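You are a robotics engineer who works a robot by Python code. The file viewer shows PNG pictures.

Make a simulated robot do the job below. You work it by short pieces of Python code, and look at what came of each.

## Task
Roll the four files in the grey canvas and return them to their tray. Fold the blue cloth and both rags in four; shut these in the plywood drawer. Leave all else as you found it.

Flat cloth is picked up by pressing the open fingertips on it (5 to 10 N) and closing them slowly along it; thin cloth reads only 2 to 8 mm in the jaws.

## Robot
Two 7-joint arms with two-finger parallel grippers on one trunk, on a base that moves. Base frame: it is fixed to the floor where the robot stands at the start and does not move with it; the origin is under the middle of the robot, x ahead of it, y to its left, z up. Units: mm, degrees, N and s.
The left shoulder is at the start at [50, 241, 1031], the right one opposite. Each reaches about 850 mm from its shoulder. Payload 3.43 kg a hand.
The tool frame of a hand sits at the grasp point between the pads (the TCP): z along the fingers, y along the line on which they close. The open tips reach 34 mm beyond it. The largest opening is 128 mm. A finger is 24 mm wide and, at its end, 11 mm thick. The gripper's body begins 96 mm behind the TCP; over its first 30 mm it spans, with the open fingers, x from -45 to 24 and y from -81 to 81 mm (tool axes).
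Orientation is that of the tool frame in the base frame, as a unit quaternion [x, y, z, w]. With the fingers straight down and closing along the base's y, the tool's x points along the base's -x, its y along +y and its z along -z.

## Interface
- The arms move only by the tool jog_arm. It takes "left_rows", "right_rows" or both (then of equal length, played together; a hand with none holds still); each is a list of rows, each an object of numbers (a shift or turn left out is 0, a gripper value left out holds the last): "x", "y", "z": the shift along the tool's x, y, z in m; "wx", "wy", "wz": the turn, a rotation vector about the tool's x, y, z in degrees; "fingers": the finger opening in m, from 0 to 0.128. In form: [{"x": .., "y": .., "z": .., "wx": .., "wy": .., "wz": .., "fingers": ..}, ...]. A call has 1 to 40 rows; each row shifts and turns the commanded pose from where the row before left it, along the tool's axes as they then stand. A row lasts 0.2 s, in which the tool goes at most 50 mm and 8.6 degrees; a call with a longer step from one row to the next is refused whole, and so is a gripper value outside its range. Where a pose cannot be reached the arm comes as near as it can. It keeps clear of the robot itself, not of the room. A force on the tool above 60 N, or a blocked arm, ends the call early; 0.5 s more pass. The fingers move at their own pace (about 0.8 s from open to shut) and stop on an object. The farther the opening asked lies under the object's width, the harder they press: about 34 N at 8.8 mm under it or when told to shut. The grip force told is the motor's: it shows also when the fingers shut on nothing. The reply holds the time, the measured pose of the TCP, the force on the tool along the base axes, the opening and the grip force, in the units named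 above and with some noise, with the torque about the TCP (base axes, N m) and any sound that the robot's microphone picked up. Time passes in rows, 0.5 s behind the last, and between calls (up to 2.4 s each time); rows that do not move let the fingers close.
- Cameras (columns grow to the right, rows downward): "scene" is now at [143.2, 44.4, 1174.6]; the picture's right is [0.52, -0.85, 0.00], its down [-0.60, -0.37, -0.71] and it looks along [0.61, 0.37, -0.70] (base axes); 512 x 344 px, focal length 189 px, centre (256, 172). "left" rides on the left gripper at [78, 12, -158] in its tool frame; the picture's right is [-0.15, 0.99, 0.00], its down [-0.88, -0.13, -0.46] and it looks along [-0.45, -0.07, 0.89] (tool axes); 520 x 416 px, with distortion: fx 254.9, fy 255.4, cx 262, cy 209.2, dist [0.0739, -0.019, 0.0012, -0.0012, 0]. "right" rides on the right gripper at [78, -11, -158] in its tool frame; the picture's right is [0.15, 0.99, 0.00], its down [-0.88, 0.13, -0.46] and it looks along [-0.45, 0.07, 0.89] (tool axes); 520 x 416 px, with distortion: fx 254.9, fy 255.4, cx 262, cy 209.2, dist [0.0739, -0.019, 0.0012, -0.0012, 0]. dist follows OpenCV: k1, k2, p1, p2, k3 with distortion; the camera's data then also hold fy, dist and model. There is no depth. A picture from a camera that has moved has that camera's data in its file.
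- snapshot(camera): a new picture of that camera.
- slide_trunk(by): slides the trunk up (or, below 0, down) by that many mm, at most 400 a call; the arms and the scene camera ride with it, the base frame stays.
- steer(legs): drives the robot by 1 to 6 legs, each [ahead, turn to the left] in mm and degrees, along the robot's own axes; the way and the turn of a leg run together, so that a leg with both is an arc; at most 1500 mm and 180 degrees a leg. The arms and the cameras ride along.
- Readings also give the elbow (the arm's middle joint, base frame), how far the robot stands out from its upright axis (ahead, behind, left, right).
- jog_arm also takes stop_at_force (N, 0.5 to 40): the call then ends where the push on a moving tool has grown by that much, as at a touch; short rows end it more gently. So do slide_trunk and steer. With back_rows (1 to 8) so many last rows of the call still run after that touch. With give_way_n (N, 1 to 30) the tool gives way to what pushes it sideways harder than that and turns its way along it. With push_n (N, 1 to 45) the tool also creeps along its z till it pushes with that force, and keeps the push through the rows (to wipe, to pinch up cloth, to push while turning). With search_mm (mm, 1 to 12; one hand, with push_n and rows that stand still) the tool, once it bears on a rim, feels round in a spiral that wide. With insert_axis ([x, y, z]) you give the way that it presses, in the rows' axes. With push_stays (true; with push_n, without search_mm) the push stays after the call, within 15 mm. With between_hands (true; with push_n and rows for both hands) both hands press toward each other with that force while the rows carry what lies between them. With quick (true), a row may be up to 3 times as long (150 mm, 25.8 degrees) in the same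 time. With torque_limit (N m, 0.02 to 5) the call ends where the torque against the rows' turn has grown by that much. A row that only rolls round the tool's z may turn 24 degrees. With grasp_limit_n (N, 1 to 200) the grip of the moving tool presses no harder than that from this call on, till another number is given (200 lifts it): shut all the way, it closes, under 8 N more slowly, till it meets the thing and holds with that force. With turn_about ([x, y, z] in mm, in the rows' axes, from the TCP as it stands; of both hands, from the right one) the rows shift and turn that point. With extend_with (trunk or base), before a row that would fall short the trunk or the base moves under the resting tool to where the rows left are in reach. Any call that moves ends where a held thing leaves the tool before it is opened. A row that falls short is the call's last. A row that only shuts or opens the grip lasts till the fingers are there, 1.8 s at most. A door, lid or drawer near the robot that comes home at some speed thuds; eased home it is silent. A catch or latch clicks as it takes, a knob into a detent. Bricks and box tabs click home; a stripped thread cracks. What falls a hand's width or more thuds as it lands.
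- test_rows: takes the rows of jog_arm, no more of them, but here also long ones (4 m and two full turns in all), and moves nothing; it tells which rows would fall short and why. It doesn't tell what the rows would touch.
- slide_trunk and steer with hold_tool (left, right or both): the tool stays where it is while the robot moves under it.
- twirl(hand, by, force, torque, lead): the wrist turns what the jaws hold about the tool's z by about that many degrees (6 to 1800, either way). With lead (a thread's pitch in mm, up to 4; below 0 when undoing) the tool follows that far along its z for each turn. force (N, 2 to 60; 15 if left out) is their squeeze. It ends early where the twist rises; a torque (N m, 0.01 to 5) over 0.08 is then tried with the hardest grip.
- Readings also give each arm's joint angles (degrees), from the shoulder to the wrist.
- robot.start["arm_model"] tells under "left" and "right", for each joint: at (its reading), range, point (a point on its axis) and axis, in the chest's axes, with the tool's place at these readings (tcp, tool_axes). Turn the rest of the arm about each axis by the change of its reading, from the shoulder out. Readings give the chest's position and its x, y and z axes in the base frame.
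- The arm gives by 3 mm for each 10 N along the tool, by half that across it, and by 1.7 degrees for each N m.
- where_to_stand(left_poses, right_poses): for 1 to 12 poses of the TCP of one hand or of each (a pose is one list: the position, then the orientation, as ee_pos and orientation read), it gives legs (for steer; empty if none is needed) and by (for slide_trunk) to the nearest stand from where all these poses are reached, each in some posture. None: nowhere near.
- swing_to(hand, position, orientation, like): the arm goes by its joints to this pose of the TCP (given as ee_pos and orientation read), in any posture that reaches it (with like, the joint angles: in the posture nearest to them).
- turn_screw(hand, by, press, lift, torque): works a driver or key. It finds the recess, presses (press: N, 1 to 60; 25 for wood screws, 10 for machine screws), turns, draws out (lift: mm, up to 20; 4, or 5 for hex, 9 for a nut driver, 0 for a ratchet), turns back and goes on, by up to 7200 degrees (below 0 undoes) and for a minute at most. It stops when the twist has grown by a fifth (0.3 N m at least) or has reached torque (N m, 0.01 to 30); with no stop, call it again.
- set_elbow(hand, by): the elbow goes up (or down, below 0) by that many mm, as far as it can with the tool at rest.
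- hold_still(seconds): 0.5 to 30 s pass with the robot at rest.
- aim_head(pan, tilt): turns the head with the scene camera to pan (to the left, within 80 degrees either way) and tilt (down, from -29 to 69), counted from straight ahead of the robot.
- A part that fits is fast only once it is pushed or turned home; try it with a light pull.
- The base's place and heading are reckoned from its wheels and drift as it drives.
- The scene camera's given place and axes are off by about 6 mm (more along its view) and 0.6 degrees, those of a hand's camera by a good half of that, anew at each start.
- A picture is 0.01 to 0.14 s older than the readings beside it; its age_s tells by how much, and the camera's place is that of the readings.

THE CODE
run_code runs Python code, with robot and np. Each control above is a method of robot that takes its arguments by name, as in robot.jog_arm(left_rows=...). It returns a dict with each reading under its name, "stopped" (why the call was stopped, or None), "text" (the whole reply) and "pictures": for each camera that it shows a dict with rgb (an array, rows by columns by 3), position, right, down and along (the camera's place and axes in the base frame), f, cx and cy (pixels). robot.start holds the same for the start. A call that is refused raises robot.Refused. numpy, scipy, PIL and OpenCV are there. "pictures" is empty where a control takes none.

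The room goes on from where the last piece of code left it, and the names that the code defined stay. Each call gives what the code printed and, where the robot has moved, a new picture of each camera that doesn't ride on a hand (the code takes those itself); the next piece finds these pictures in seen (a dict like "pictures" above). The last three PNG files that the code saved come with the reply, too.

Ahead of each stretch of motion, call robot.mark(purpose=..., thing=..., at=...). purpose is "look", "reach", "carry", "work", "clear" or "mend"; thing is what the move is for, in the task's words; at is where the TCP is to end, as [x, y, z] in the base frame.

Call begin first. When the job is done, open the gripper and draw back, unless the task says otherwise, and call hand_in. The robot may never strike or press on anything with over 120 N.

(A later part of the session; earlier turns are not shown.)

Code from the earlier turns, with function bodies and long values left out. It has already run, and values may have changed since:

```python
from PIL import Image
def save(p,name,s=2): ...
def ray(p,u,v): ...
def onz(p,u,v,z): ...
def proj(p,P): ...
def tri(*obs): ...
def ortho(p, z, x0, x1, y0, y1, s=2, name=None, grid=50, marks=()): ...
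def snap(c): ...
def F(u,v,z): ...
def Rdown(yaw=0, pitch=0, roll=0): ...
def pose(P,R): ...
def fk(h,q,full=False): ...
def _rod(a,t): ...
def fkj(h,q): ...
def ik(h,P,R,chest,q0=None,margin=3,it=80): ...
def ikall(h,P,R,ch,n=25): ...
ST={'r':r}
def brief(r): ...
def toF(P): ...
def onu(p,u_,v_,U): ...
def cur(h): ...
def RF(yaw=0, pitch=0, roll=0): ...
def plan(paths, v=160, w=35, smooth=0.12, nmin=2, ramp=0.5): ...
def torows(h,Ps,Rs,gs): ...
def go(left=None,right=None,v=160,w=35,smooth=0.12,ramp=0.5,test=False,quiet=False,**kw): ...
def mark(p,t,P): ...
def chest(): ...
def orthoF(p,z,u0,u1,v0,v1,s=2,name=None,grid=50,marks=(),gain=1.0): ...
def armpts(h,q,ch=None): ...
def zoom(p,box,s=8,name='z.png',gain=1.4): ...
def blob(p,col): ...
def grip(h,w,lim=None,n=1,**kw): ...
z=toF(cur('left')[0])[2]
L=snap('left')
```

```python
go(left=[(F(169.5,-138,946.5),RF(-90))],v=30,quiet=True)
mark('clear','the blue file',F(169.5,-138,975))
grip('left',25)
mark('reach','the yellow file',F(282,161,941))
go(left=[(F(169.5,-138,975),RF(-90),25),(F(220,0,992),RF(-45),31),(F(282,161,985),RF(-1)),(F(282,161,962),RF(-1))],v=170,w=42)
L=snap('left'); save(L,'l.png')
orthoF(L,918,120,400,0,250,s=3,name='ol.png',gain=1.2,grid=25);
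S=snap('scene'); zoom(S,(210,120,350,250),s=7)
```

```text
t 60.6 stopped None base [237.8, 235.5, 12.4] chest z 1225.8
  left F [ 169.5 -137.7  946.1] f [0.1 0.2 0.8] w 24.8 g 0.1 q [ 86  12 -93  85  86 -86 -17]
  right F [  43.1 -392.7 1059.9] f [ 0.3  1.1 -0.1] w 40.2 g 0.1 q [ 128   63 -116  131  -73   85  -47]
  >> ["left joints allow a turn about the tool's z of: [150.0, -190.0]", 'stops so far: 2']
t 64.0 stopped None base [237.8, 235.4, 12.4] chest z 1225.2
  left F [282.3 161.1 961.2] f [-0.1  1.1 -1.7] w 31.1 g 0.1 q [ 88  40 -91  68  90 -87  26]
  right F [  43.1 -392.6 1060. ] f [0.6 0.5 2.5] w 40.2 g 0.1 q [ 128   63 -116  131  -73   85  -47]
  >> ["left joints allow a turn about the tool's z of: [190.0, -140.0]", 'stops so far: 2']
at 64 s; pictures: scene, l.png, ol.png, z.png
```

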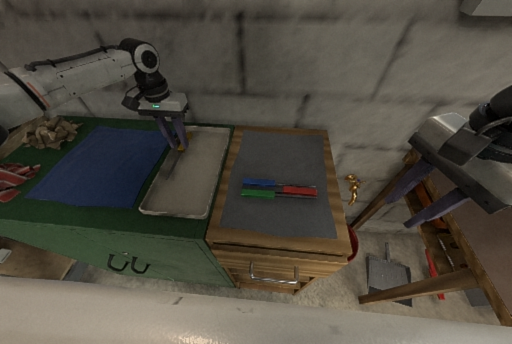

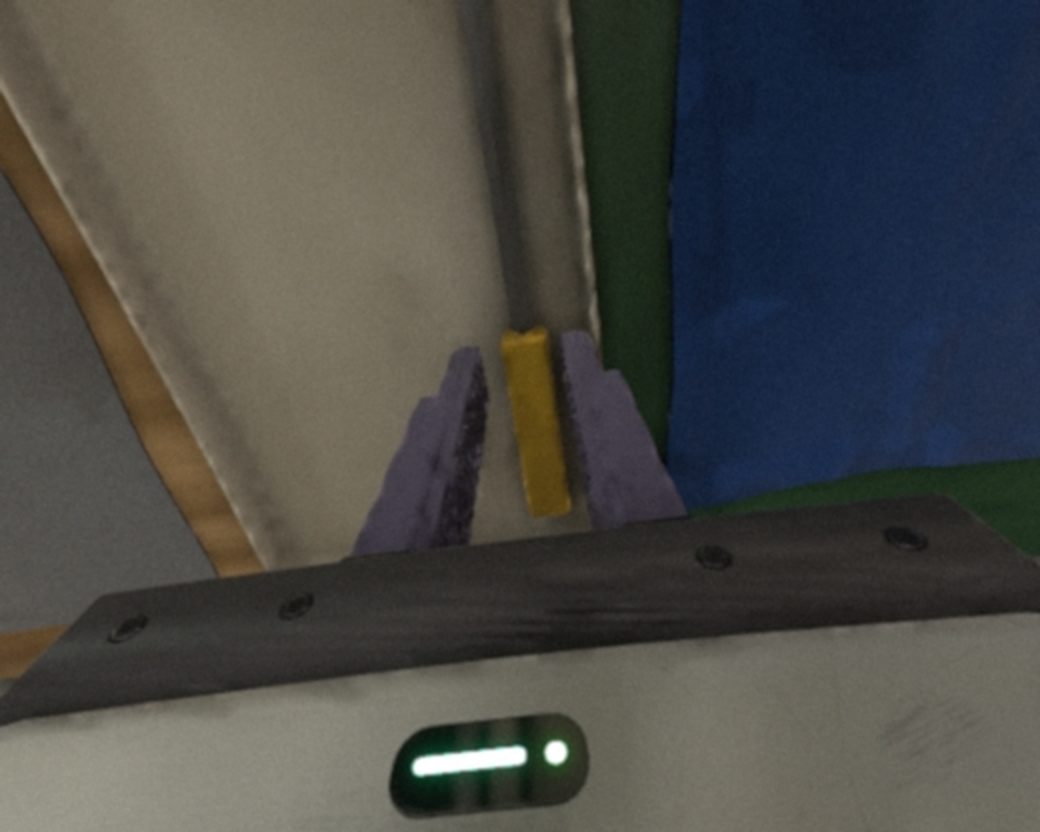

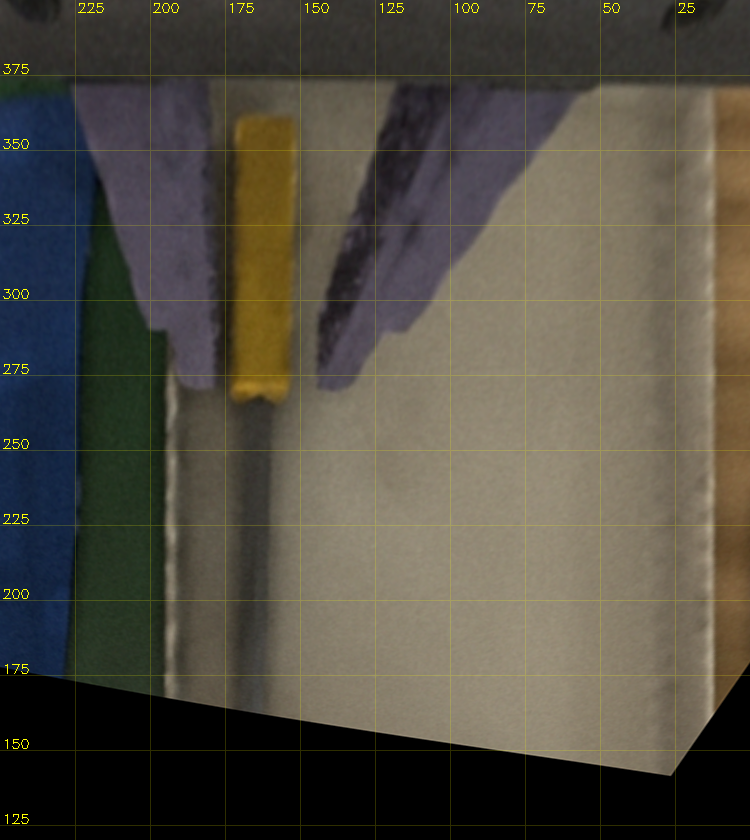

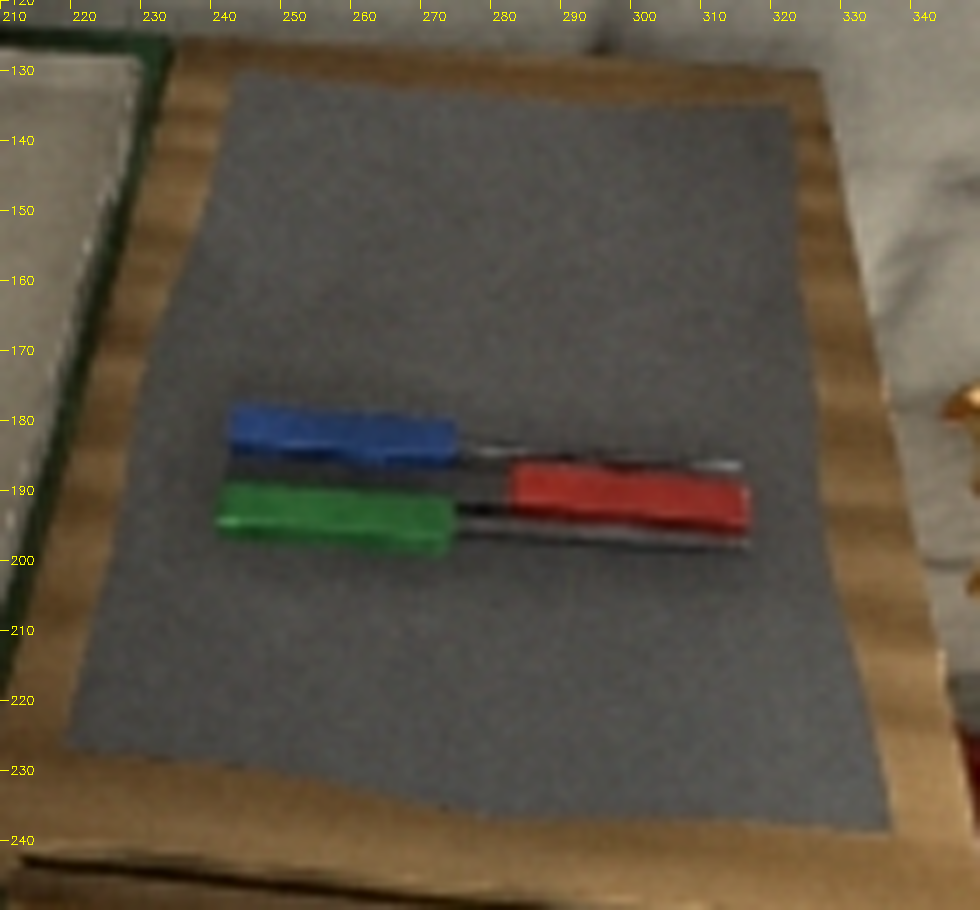

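```python
r=go(left=[(F(282,161.5,942),RF(-1),27.5)],v=25,ramp=0.1,stop_at_force=6)
grip('left',0,lim=25)
mark('carry','the yellow file',F(185,-189,946))
go(left=[(F(282,160,980),RF(-3)),(F(235,0,992),RF(-45)),(F(186,-189,980),RF(-90)),(F(186,-189,956),RF(-90))],v=160,w=42)
L=snap('left'); save(L,'l.png')
orthoF(L,916,50,250,-350,0,s=3,name='ol.png',gain=1.2,grid=25);
```

```text
t 65.4 stopped None base [237.8, 235.5, 12.4] chest z 1225.2
  left F [282.5 161.3 942.3] f [ 0.1  0.5 -1.4] w 26.9 g 0.2 q [ 86  40 -91  67  88 -85  27]
  right F [  43.1 -392.6 1059.9] f [0.7 0.6 2.6] w 40.2 g 0.0 q [ 128   63 -116  131  -73   85  -47]
  >> ["left joints allow a turn about the tool's z of: [190.0, -140.0]", 'stops so far: 2']
t 66.2 stopped None base [237.8, 235.5, 12.4] chest z 1225.2
  left F [282.1 161.2 942.3] f [ 0.1  0.5 -1. ] w 19.2 g 23.5 q [ 86  40 -91  68  88 -85  27]
  right F [  43.1 -392.7 1059.9] f [0.7 0.5 2.5] w 40.2 g 0.0 q [ 128   63 -116  131  -73   85  -47]
  >> ["left joints allow a turn about the tool's z of: [190.0, -140.0]", 'stops so far: 2']
t 69.7 stopped None base [237.8, 235.5, 12.4] chest z 1226.9
  left F [ 186.1 -188.4  957. ] f [-1.7  1.  -0.5] w 19.2 g 22.1 q [ 87   2 -92  73  88 -87 -20]
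  right F [  43.1 -392.6 1059.9] f [-0.7 -0.4  1.8] w 40.2 g 0.0 q [ 128   63 -117  131  -73   85  -47]
  >> ["left joints allow a turn about the tool's z of: [150.0, -190.0]", 'stops so far: 2']
at 70 s; pictures: scene, l.png, ol.png
```

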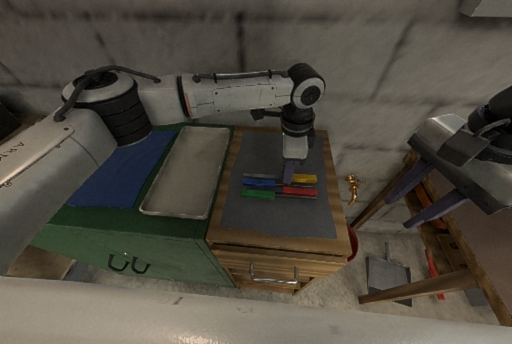

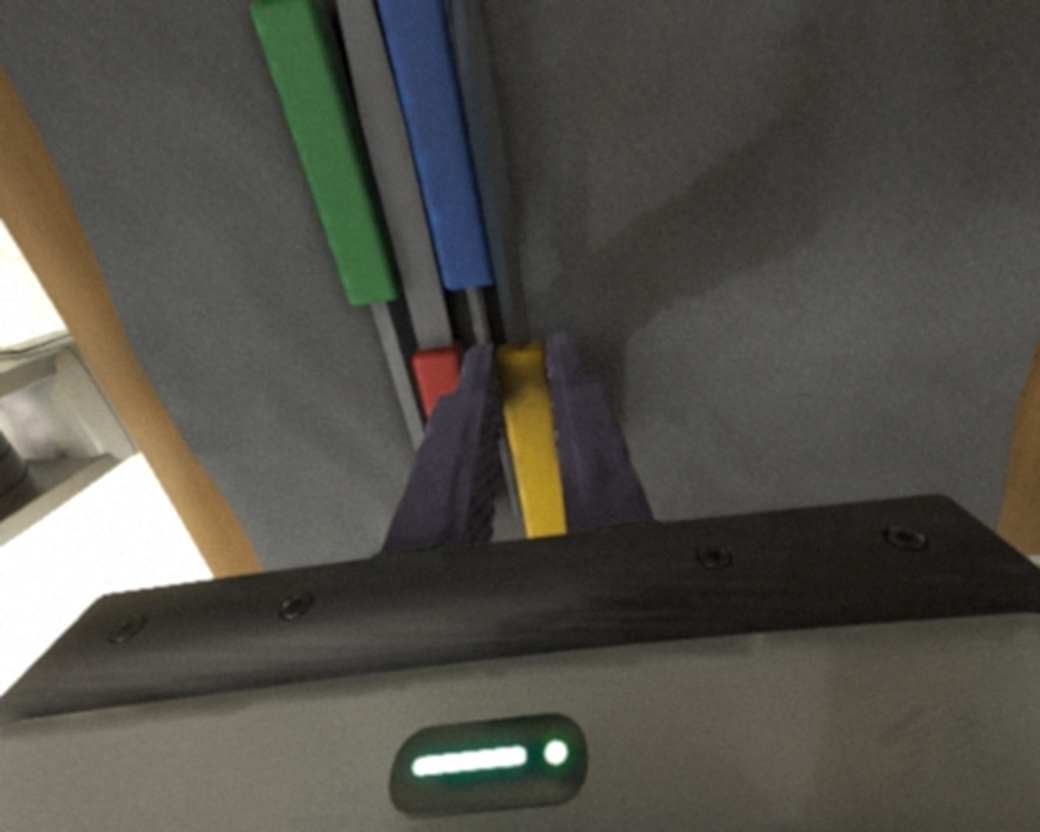

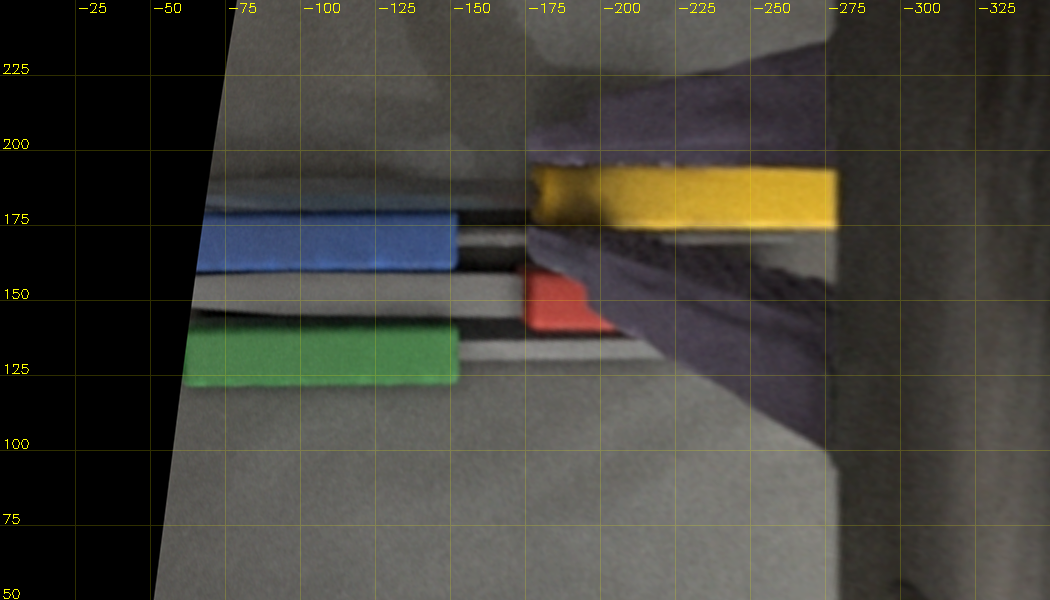

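```python
go(left=[(F(186,-188.5,946.5),RF(-90))],v=30,quiet=True)
mark('clear','the yellow file',F(186,-189,975))
grip('left',25)
lw=[(F(186,-185,975),RF(-90),25),(F(110,-100,985),RF(-90),32),(F(52,-75,975),RF(-90)),(F(52,-75,952),RF(-90))]
rw=[(F(43,-385,1050),RF(-72),32),(F(48,-320,1010),RF(-85)),(F(50,-250,975),RF(-90)),(F(50,-250,952),RF(-90))]
t=go(left=lw,right=rw,test=True)
if 'every row is in reach' in t['text']:
    mark('reach','the grey canvas, near edge',F(52,-75,936))
    go(left=lw,right=rw,v=130)
    L=snap('left'); R=snap('right'); save(R,'r.png')
    a=orthoF(L,902,-20,220,-200,10,s=3,gain=1.3,grid=25); b=orthoF(R,902,-20,220,-360,-150,s=3,gain=1.3,grid=25); Image.fromarray(np.hstack([a,b])).save('ol.png')
```

```text
t 71.6 stopped None base [237.8, 235.5, 12.4] chest z 1226.9
  left F [ 185.5 -188.8  947.1] f [-1.   0.5  0.8] w 25.2 g 0.2 q [ 86   1 -93  73  87 -86 -19]
  right F [  43.  -392.7 1059.9] f [-0.8 -0.4  1.8] w 40.2 g 0.1 q [ 128   63 -117  131  -73   85  -47]
  >> ["left joints allow a turn about the tool's z of: [150.0, -190.0]", 'stops so far: 2']
11 rows; every row is in reach
t 74.7 stopped None base [237.8, 235.5, 12.4] chest z 1225.7
  left F [ 52.6 -74.8 951.9] f [-2.5 -0.6  2.4] w 32.2 g 0.0 q [ 87  28 -94 119  85 -86   1]
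  right F [  50.1 -250.   952.1] f [-1.3 -0.1 -1. ] w 32.2 g 0.1 q [ 110   30 -119  124  -85   65    0]
  >> ["left joints allow a turn about the tool's z of: [170.0, -170.0]", "right joints allow a turn about the tool's z of: [180.0, -170.0]", 'stops so far: 2']
at 75 s; pictures: scene, r.png, ol.png
```

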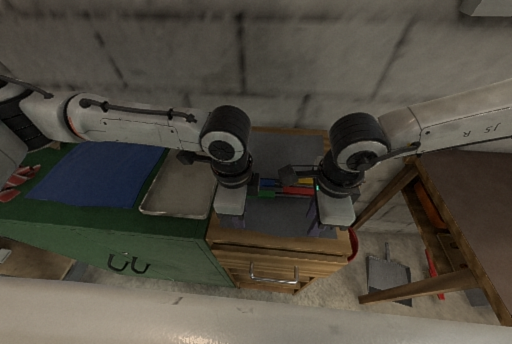

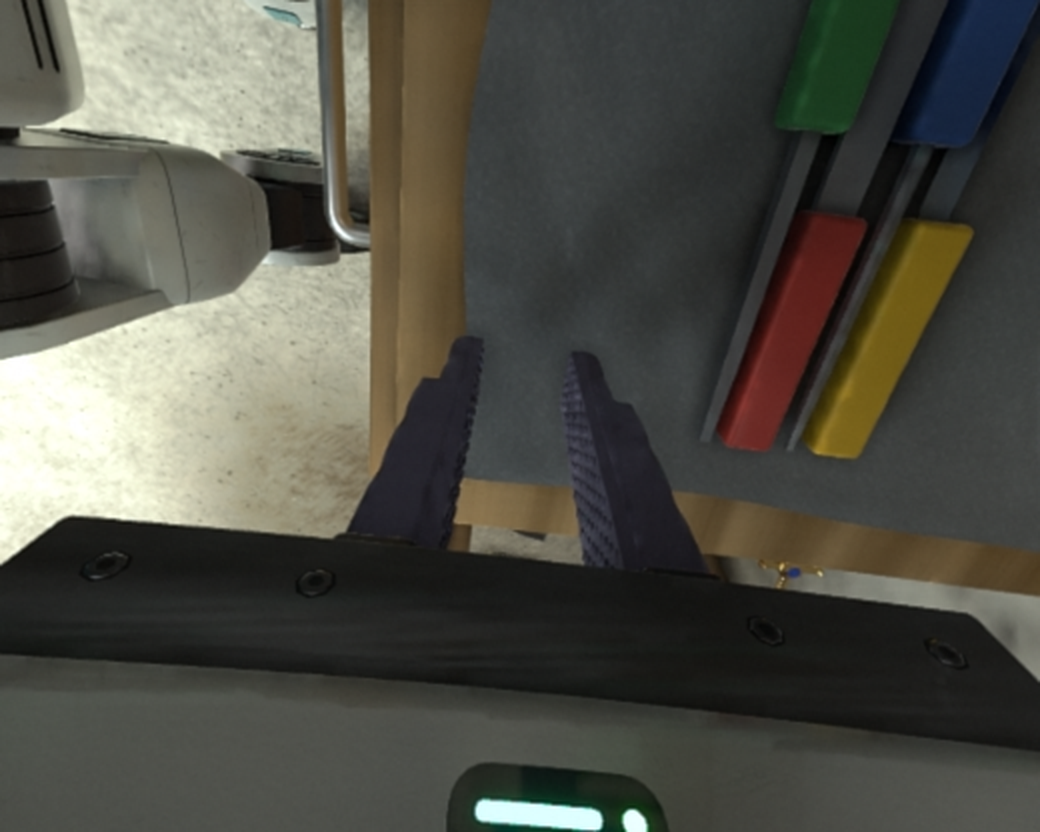

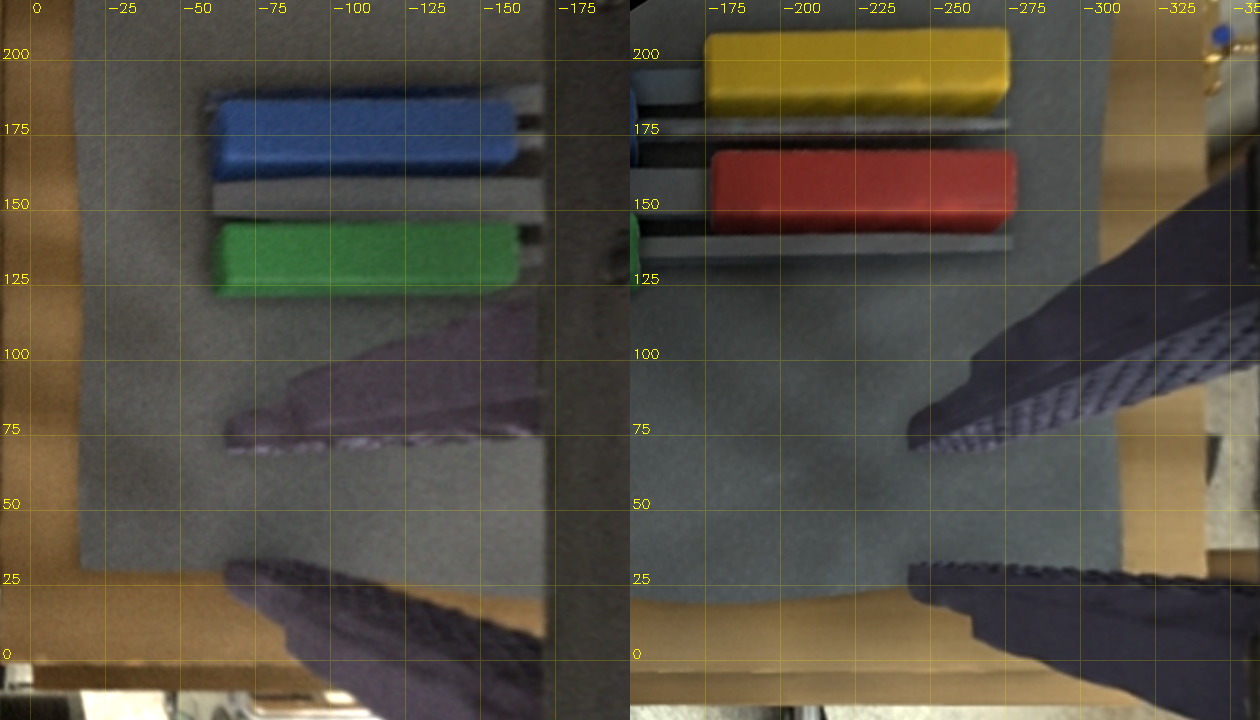

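```python
def pinch(hands,w0,push=7,keep=None,step=4.5,pre=4,post=3):
    # keep: {hand:+1/-1} the finger (tool +y / -y side) that stays put
    keep=keep or {}; n=int(np.ceil(w0/step)); ws=np.linspace(w0,0,n+1)
    kw={}
    for h in hands:
        k=keep.get(h,0)
        kw[h+'_rows']=[{}]*0+[{'x':0.}]*pre+[{'y':float(k*(ws[i]-ws[i+1])/2000*(1 if ws[i]>4 else 0)),'fingers':float(ws[i+1]/1000)} for i in range(n)]+[{'x':0.,'fingers':0.}]*post
    r=robot.jog_arm(**kw,push_n=push,grasp_limit_n=200); brief(r); return r
go(left=[(F(52.5,-75,938),RF(-90))],right=[(F(49.5,-250,938),RF(-90))],v=40,quiet=True)
mark('work','the grey canvas',F(68,-75,936))
pinch(['left','right'],32,keep={'left':1,'right':1})
L=snap('left'); R=snap('right'); save(L,'l.png'); save(R,'r.png')
```

```text
t 83.8 stopped None base [237.8, 235.5, 12.4] chest z 1225.6
  left F [ 66.2 -75.1 935.3] f [-3.7  0.   5.9] w 2.4 g 11.9 q [ 85  27 -95 116  83 -85  -1]
  right F [  63.1 -249.5  935.6] f [-1.5  0.2  7.2] w 2.1 g 34.1 q [ 108   30 -120  121  -87   64   -3]
  >> ["left joints allow a turn about the tool's z of: [170.0, -180.0]", "right joints allow a turn about the tool's z of: [180.0, -170.0]", 'stops so far: 2']
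at 84 s; pictures: scene, l.png, r.png
```

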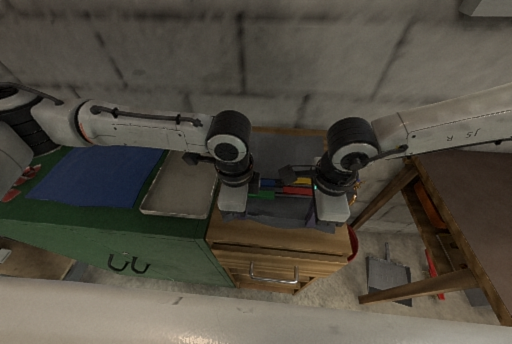

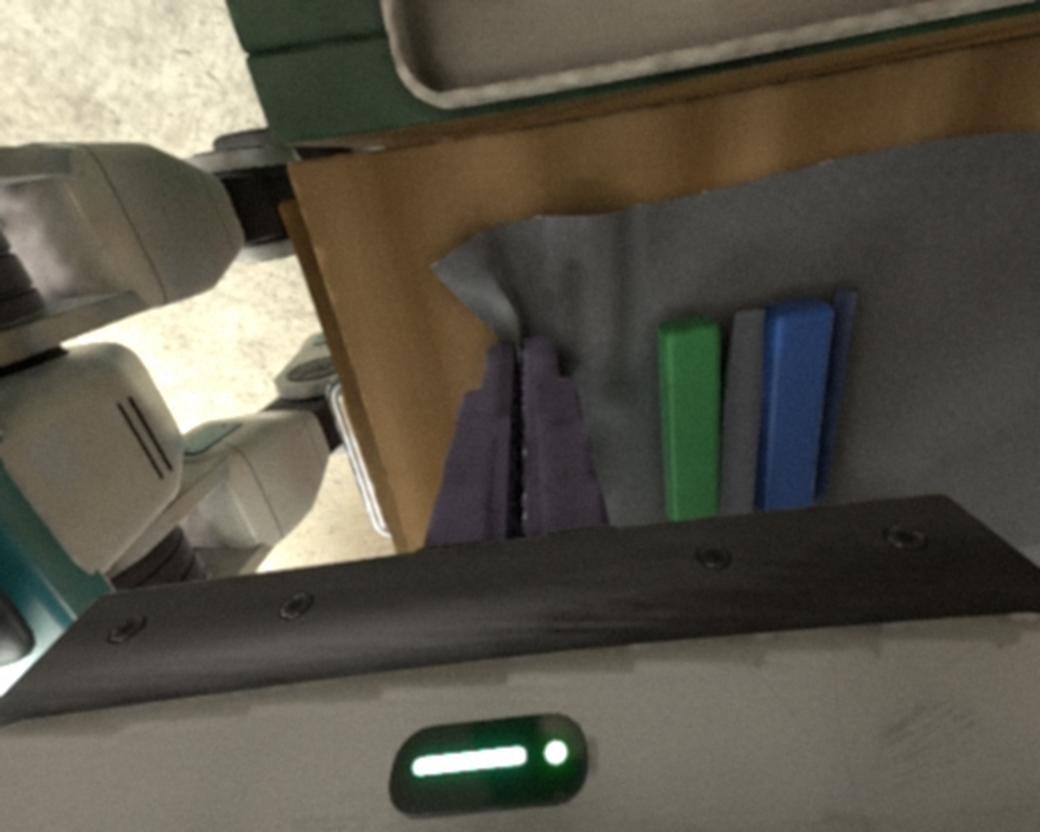

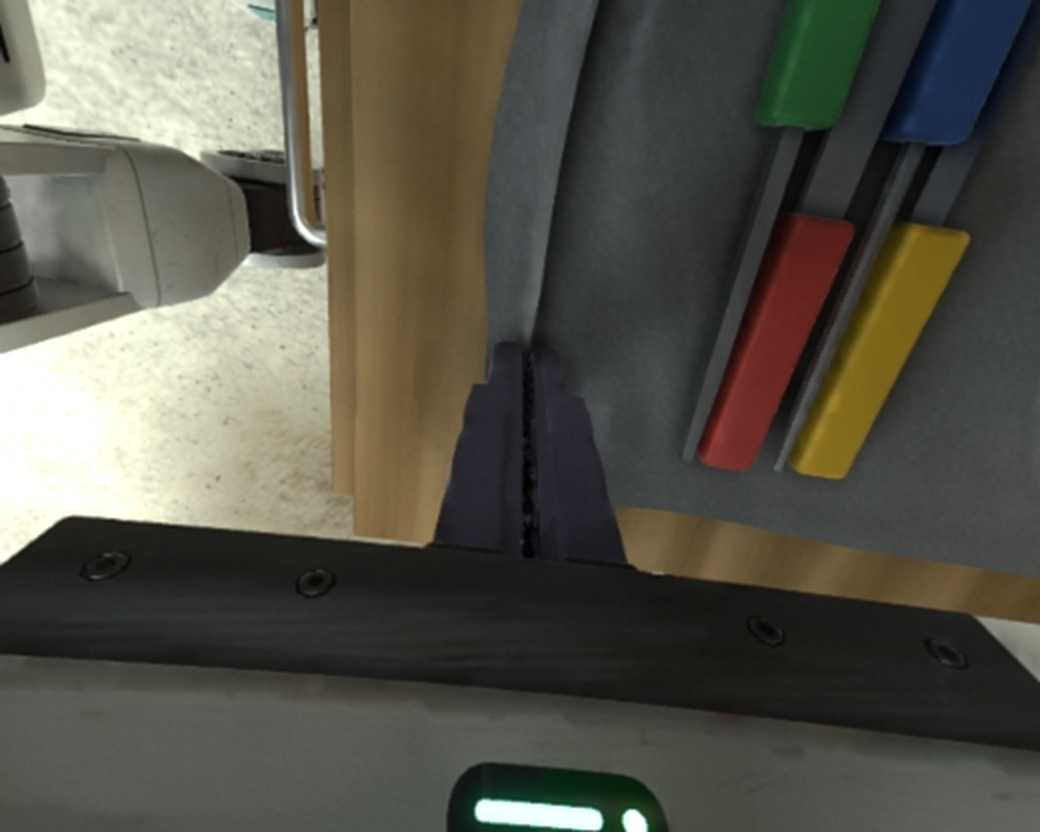

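```python
def T(u,v,z,R,g=None):
    # waypoint by the fingertips' place
    return (F(u,v,z)-R.apply([0,0,34]),R,g)
def tip(h):
    P,R=cur(h); return toF(P+R.apply([0,0,34]))
arc=[(70,915,0),(88,938,-5),(115,950,-12),(145,945,-22),(172,930,-30)]
lw=[T(u,-75,z,RF(-90,p)) for u,z,p in arc]; rw=[T(u-1,-250,z,RF(-90,p)) for u,z,p in arc]
t=go(left=lw,right=rw,test=True,v=60,w=20)
if 'every row is in reach' in t['text']:
    mark('work','the grey canvas',lw[-1][0])
    go(left=lw,right=rw,v=60,w=20)
    L=snap('left'); R=snap('right'); save(L,'l.png'); save(R,'r.png'); S=snap('scene'); zoom(S,(200,110,360,250),s=6)
```

```text
16 rows; every row is in reach
t 87.4 stopped None base [237.8, 235.5, 12.4] chest z 1225.7
  left F [189.3 -74.7 956.9] f [-3.4 -2.2  1. ] w 2.4 g 11.1 q [  83    5  -90   46  105 -108  -47]
  right F [ 188.  -249.9  958. ] f [-0.9  0.3  1.1] w 2.1 g 34.4 q [  93   11 -111   54  -56   98  -50]
  >> ["left joints allow a turn about the tool's z of: [120.0, -220.0]", "right joints allow a turn about the tool's z of: [230.0, -120.0]", 'stops so far: 2']
at 87 s; pictures: scene, l.png, r.png, z.png
```

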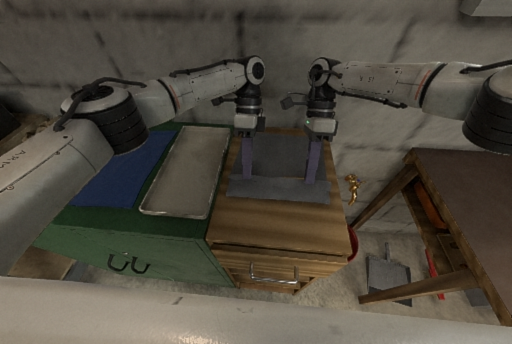

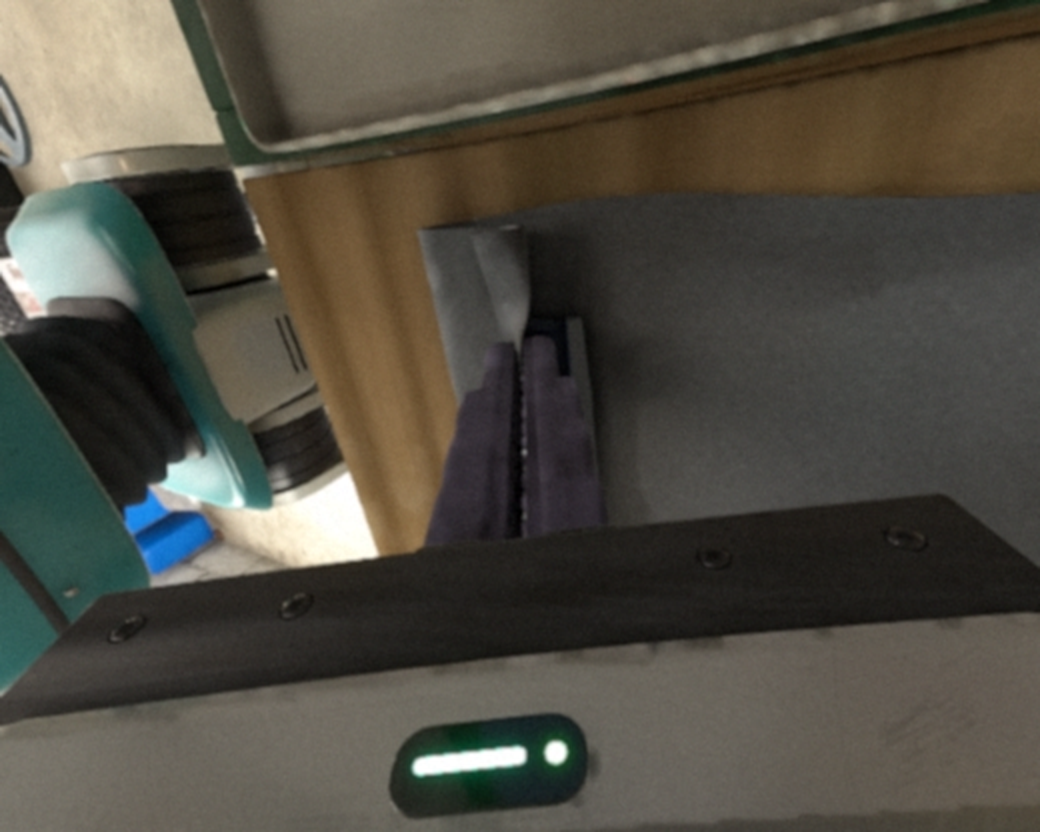

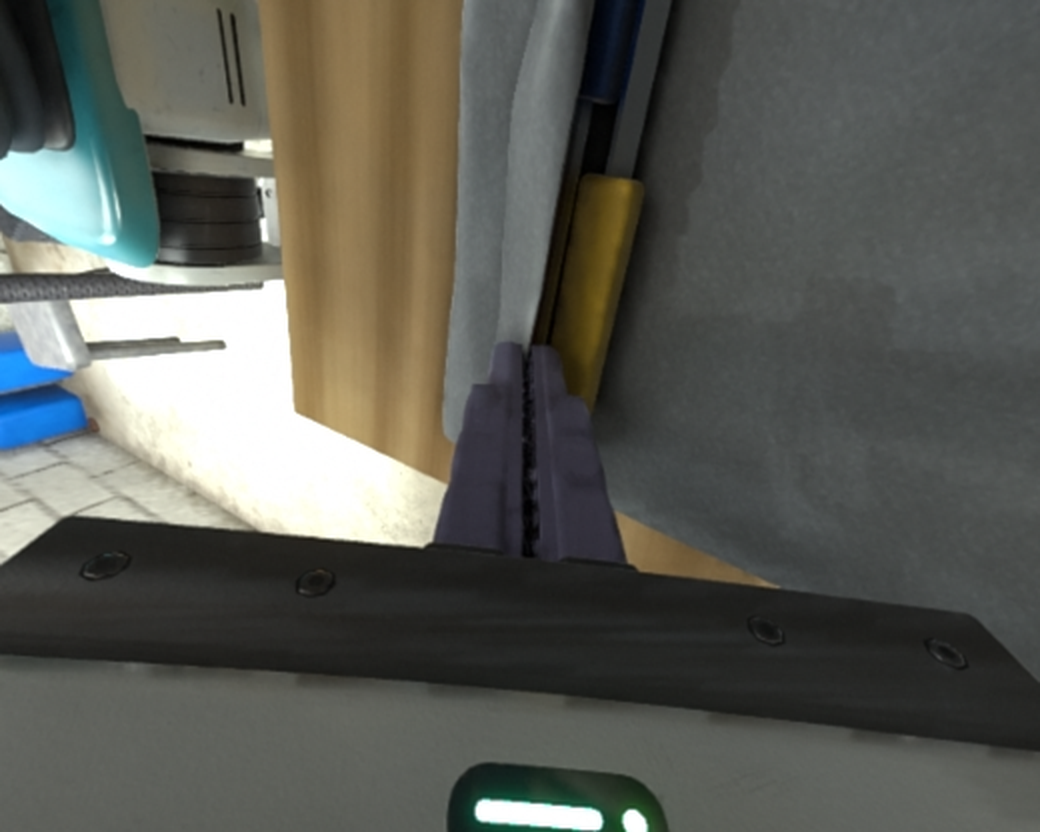

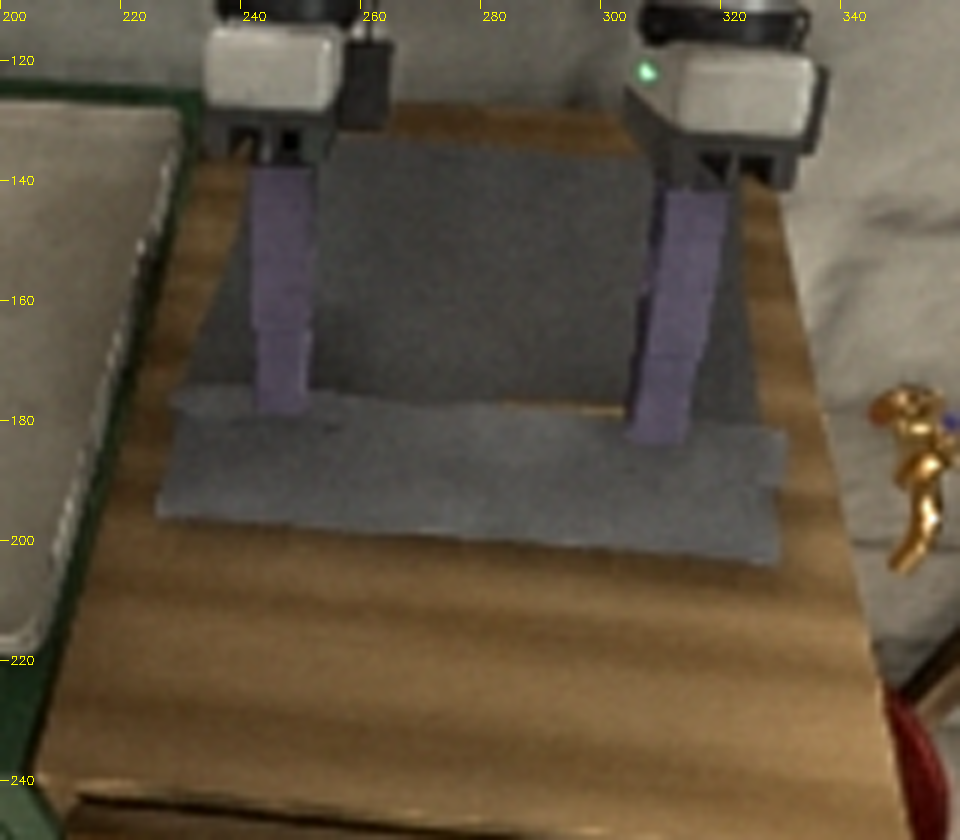

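```python
mark('clear','the grey canvas',T(215,-75,960,RF(-90,-10))[0])
go(left=[T(175,-75,930,RF(-90,-30),18)],right=[T(174,-250,930,RF(-90,-30),18)],v=10,quiet=True)
arc=[(190,934,-25,24),(235,960,0,32)]
go(left=[T(u,-75,z,RF(-90,p),g) for u,z,p,g in arc],right=[T(u,-250,z,RF(-90,p),g) for u,z,p,g in arc],v=70,w=25)
L=snap('left'); R=snap('right'); save(L,'l.png'); save(R,'r.png'); S=snap('scene'); zoom(S,(200,110,360,250),s=6)
```

```text
t 90.8 stopped None base [237.8, 235.4, 12.4] chest z 1222.0
  left F [236.2 -75.2 993.8] f [-0.4 -1.5  0.1] w 32.5 g 0.1 q [ 92  16 -92  75  93 -89 -32]
  right F [ 235.1 -249.4  994.5] f [-1.3 -1.   0.8] w 31.8 g 0.1 q [ 107   21 -114   81  -72   75  -36]
  >> ["left joints allow a turn about the tool's z of: [140.0, -200.0]", "right joints allow a turn about the tool's z of: [220.0, -130.0]", 'stops so far: 2']
at 91 s; pictures: scene, l.png, r.png, z.png
```

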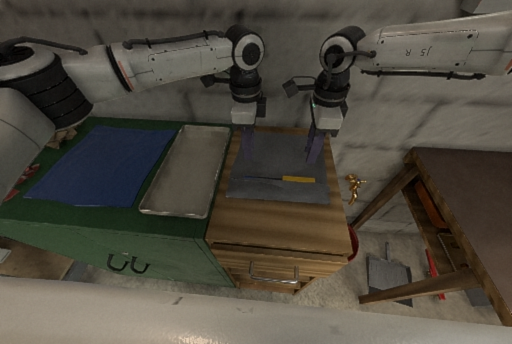

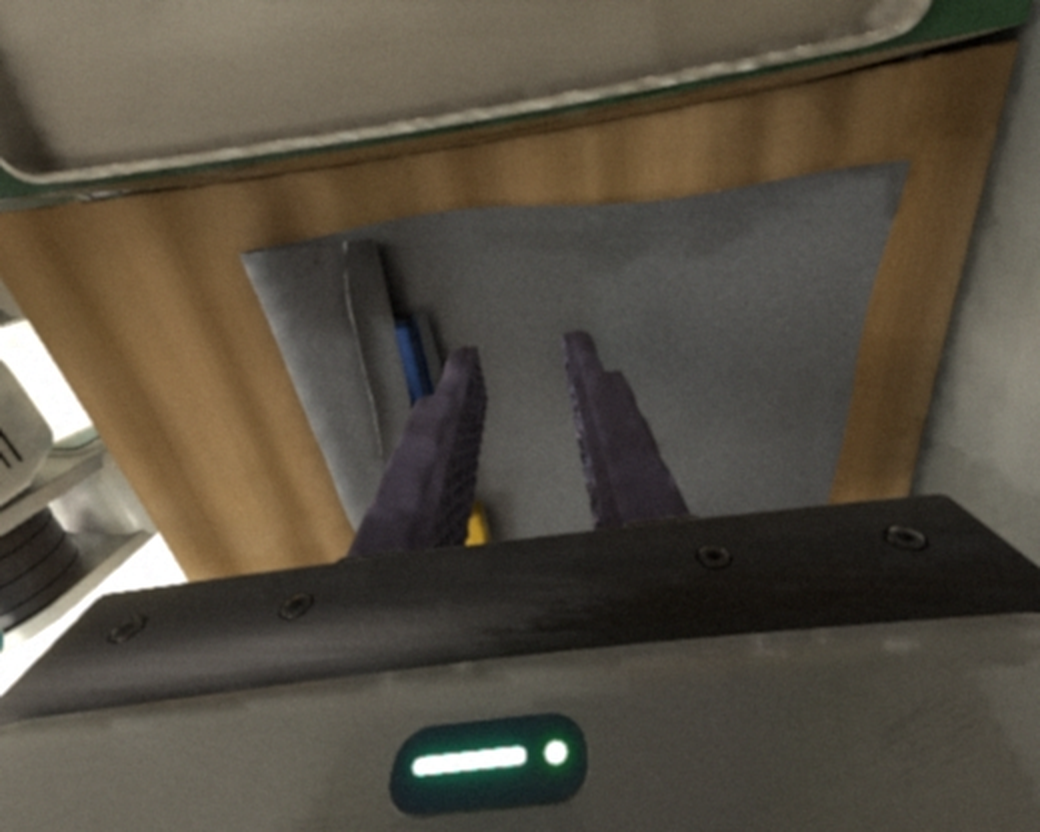

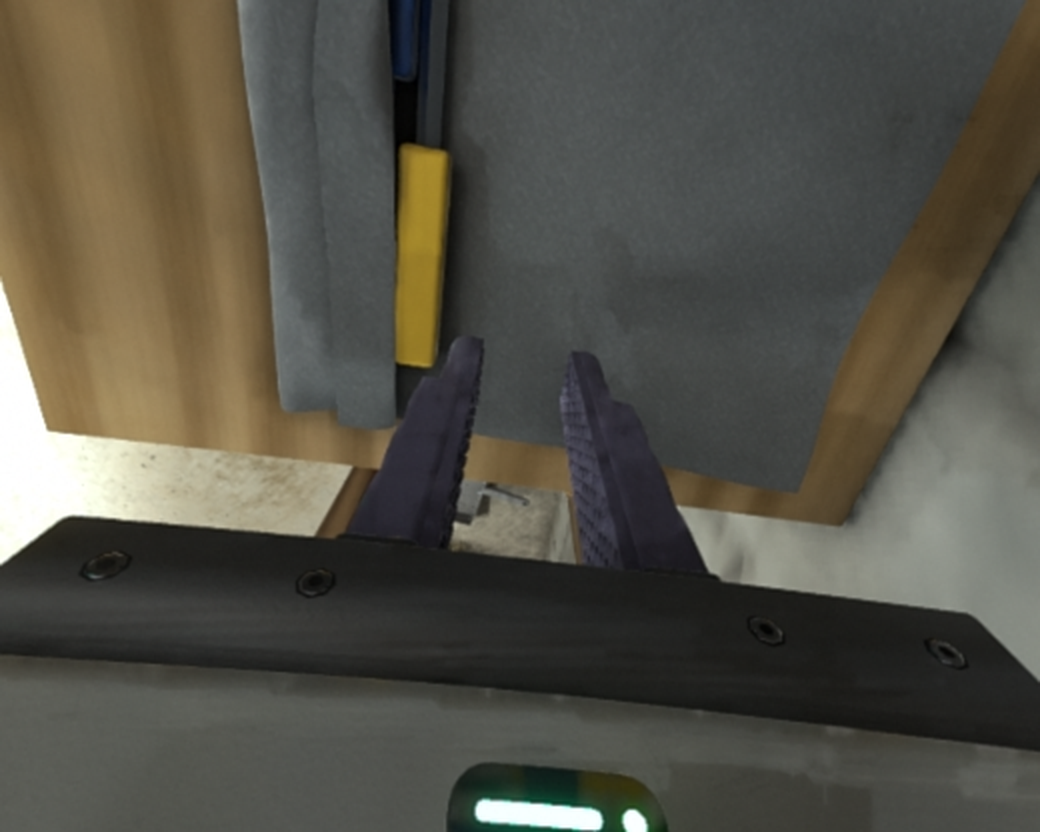

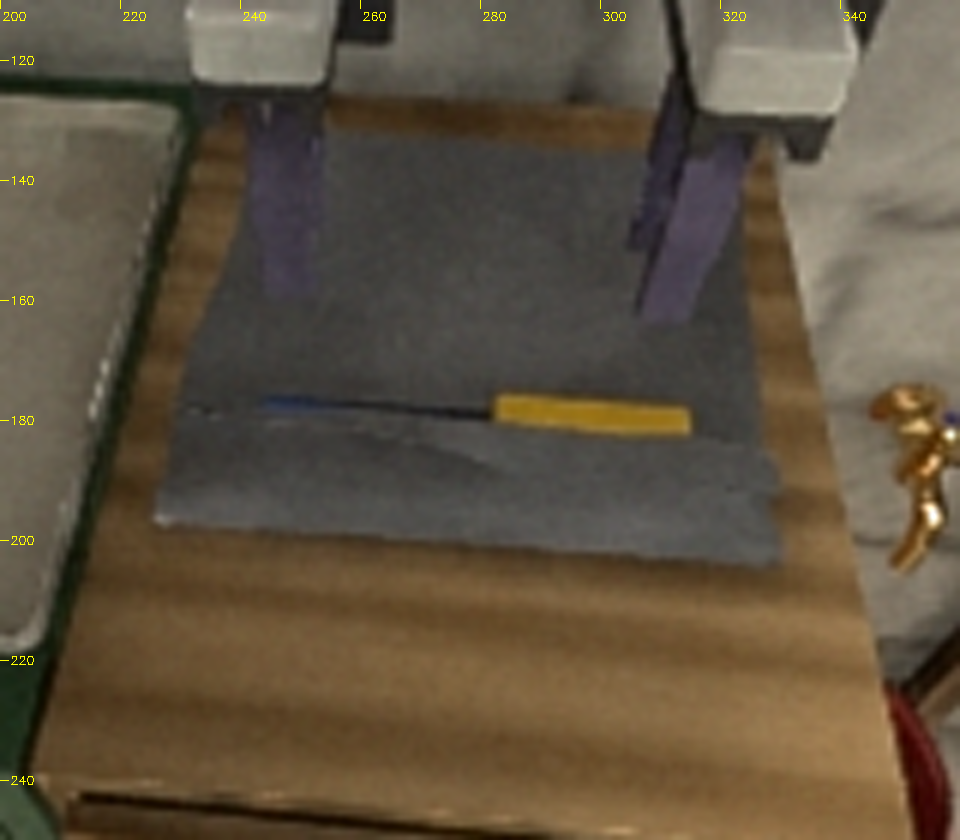

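```python
a=orthoF(L,902,80,450,-200,10,s=2.5,gain=1.3,grid=25); b=orthoF(R,902,80,450,-360,-150,s=2.5,gain=1.3,grid=25); Image.fromarray(np.hstack([a,b])).save('ol.png')
lw=[T(300,-62,945,RF(-45,10),30),T(378,-55,925,RF(0,22)),T(380,-55,908,RF(0,22))]
rw=[T(300,-265,945,RF(-45,10),30),T(378,-272,925,RF(0,22)),T(380,-272,908,RF(0,22))]
t=go(left=lw,right=rw,test=True)
for h,w in(('left',lw),('right',rw)):
    q,e=ik(h,w[-1][0],w[-1][1],chest(),ST['r'][h+'_joint angles']); print(q,e)
```

```text
17 rows; every row is in reach
[ 86.   13.6 -95.7  61.4  72.4 -68.   52.2] 0.02685407748182544
[  96.9   17.6 -115.8   66.4  -92.3   56.7 -126.8] 0.13131756930249713
at 91 s; pictures: scene, ol.png
```

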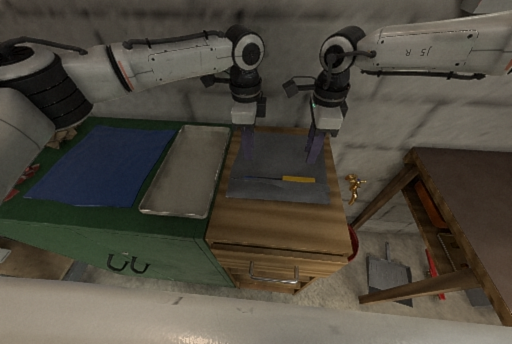

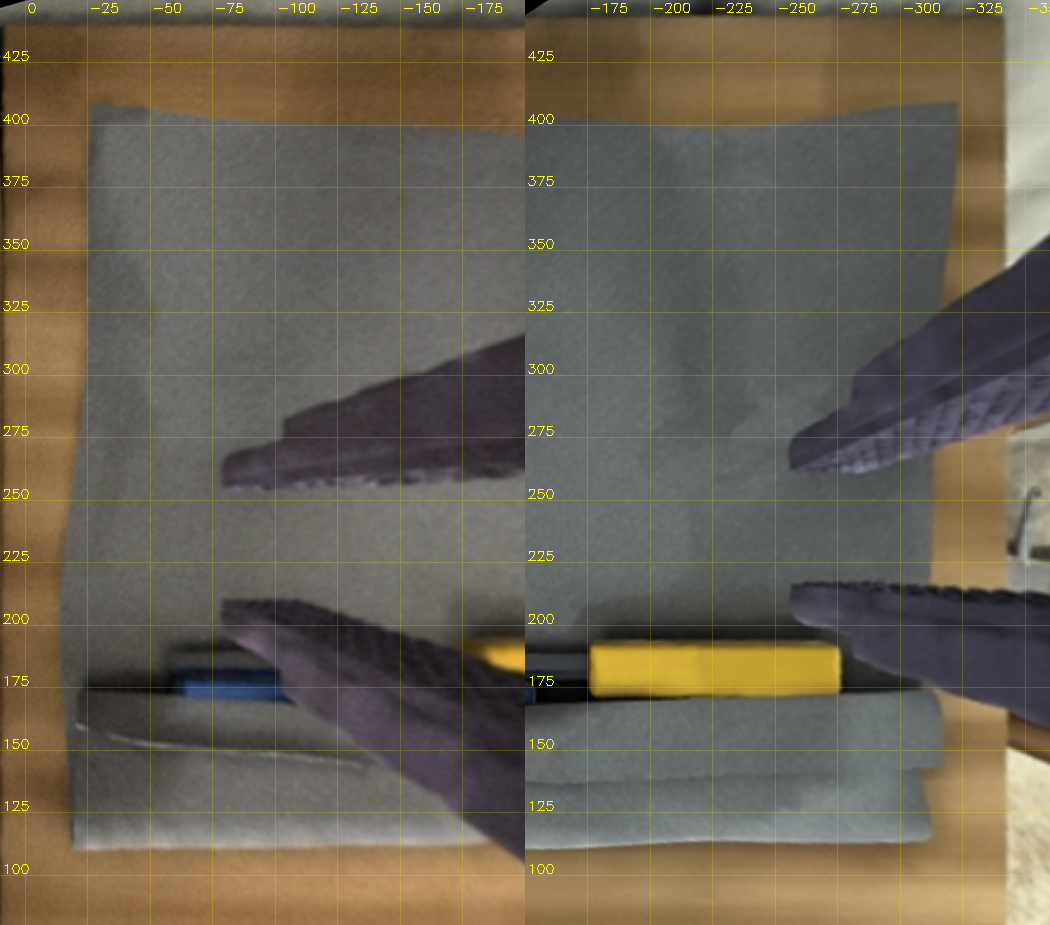

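```python
lw=[T(305,-66,950,RF(-45,8),28),T(382,-64,930,RF(0,15)),T(386,-64,907,RF(0,15))]
rw=[T(305,-270,950,RF(-45,8),28),T(382,-281,930,RF(0,15)),T(386,-281,907,RF(0,15))]
t=go(left=lw,right=rw,test=True)
if 'every row is in reach' in t['text']:
    mark('reach','the grey canvas, far edge',lw[-1][0])
    go(left=lw,right=rw,v=100,w=40)
    mark('work','the grey canvas',lw[-1][0])
    pinch(['left','right'],28,keep={'left':-1,'right':1})
    print(tip('left'),tip('right'))
    L=snap('left'); R=snap('right'); save(L,'l.png'); save(R,'r.png')
```

```text
17 rows; every row is in reach
t 94.4 stopped None base [237.8, 235.5, 12.4] chest z 1225.4
  left F [376.4 -64.7 939.6] f [0.1 0.3 1.7] w 28.3 g 0.1 q [ 85   4 -92  43  78 -73  40]
  right F [ 376.9 -281.   939.1] f [1.6 0.  2.2] w 28.0 g 0.0 q [  93   14 -110   52  -85   64 -140]
  >> ["left joints allow a turn about the tool's z of: [210.0, -130.0]", "right joints allow a turn about the tool's z of: [310.0, -30.0]", 'stops so far: 2']
t 102.2 stopped None base [237.8, 235.5, 12.4] chest z 1225.4
  left F [378.6 -75.5 936.8] f [-1.4  1.5  8.4] w 2.4 g 6.6 q [ 84   2 -91  39  78 -73  39]
  right F [ 379.2 -269.6  937.1] f [-0.5 -2.8  6.3] w 2.4 g 8.3 q [  92   11 -110   49  -85   65 -141]
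  >> ["left joints allow a turn about the tool's z of: [210.0, -130.0]", "right joints allow a turn about the tool's z of: [310.0, -30.0]", 'stops so far: 2']
[387.5 -75.4 904. ] [ 388.  -269.7  904.2]
at 102 s; pictures: scene, l.png, r.png
```

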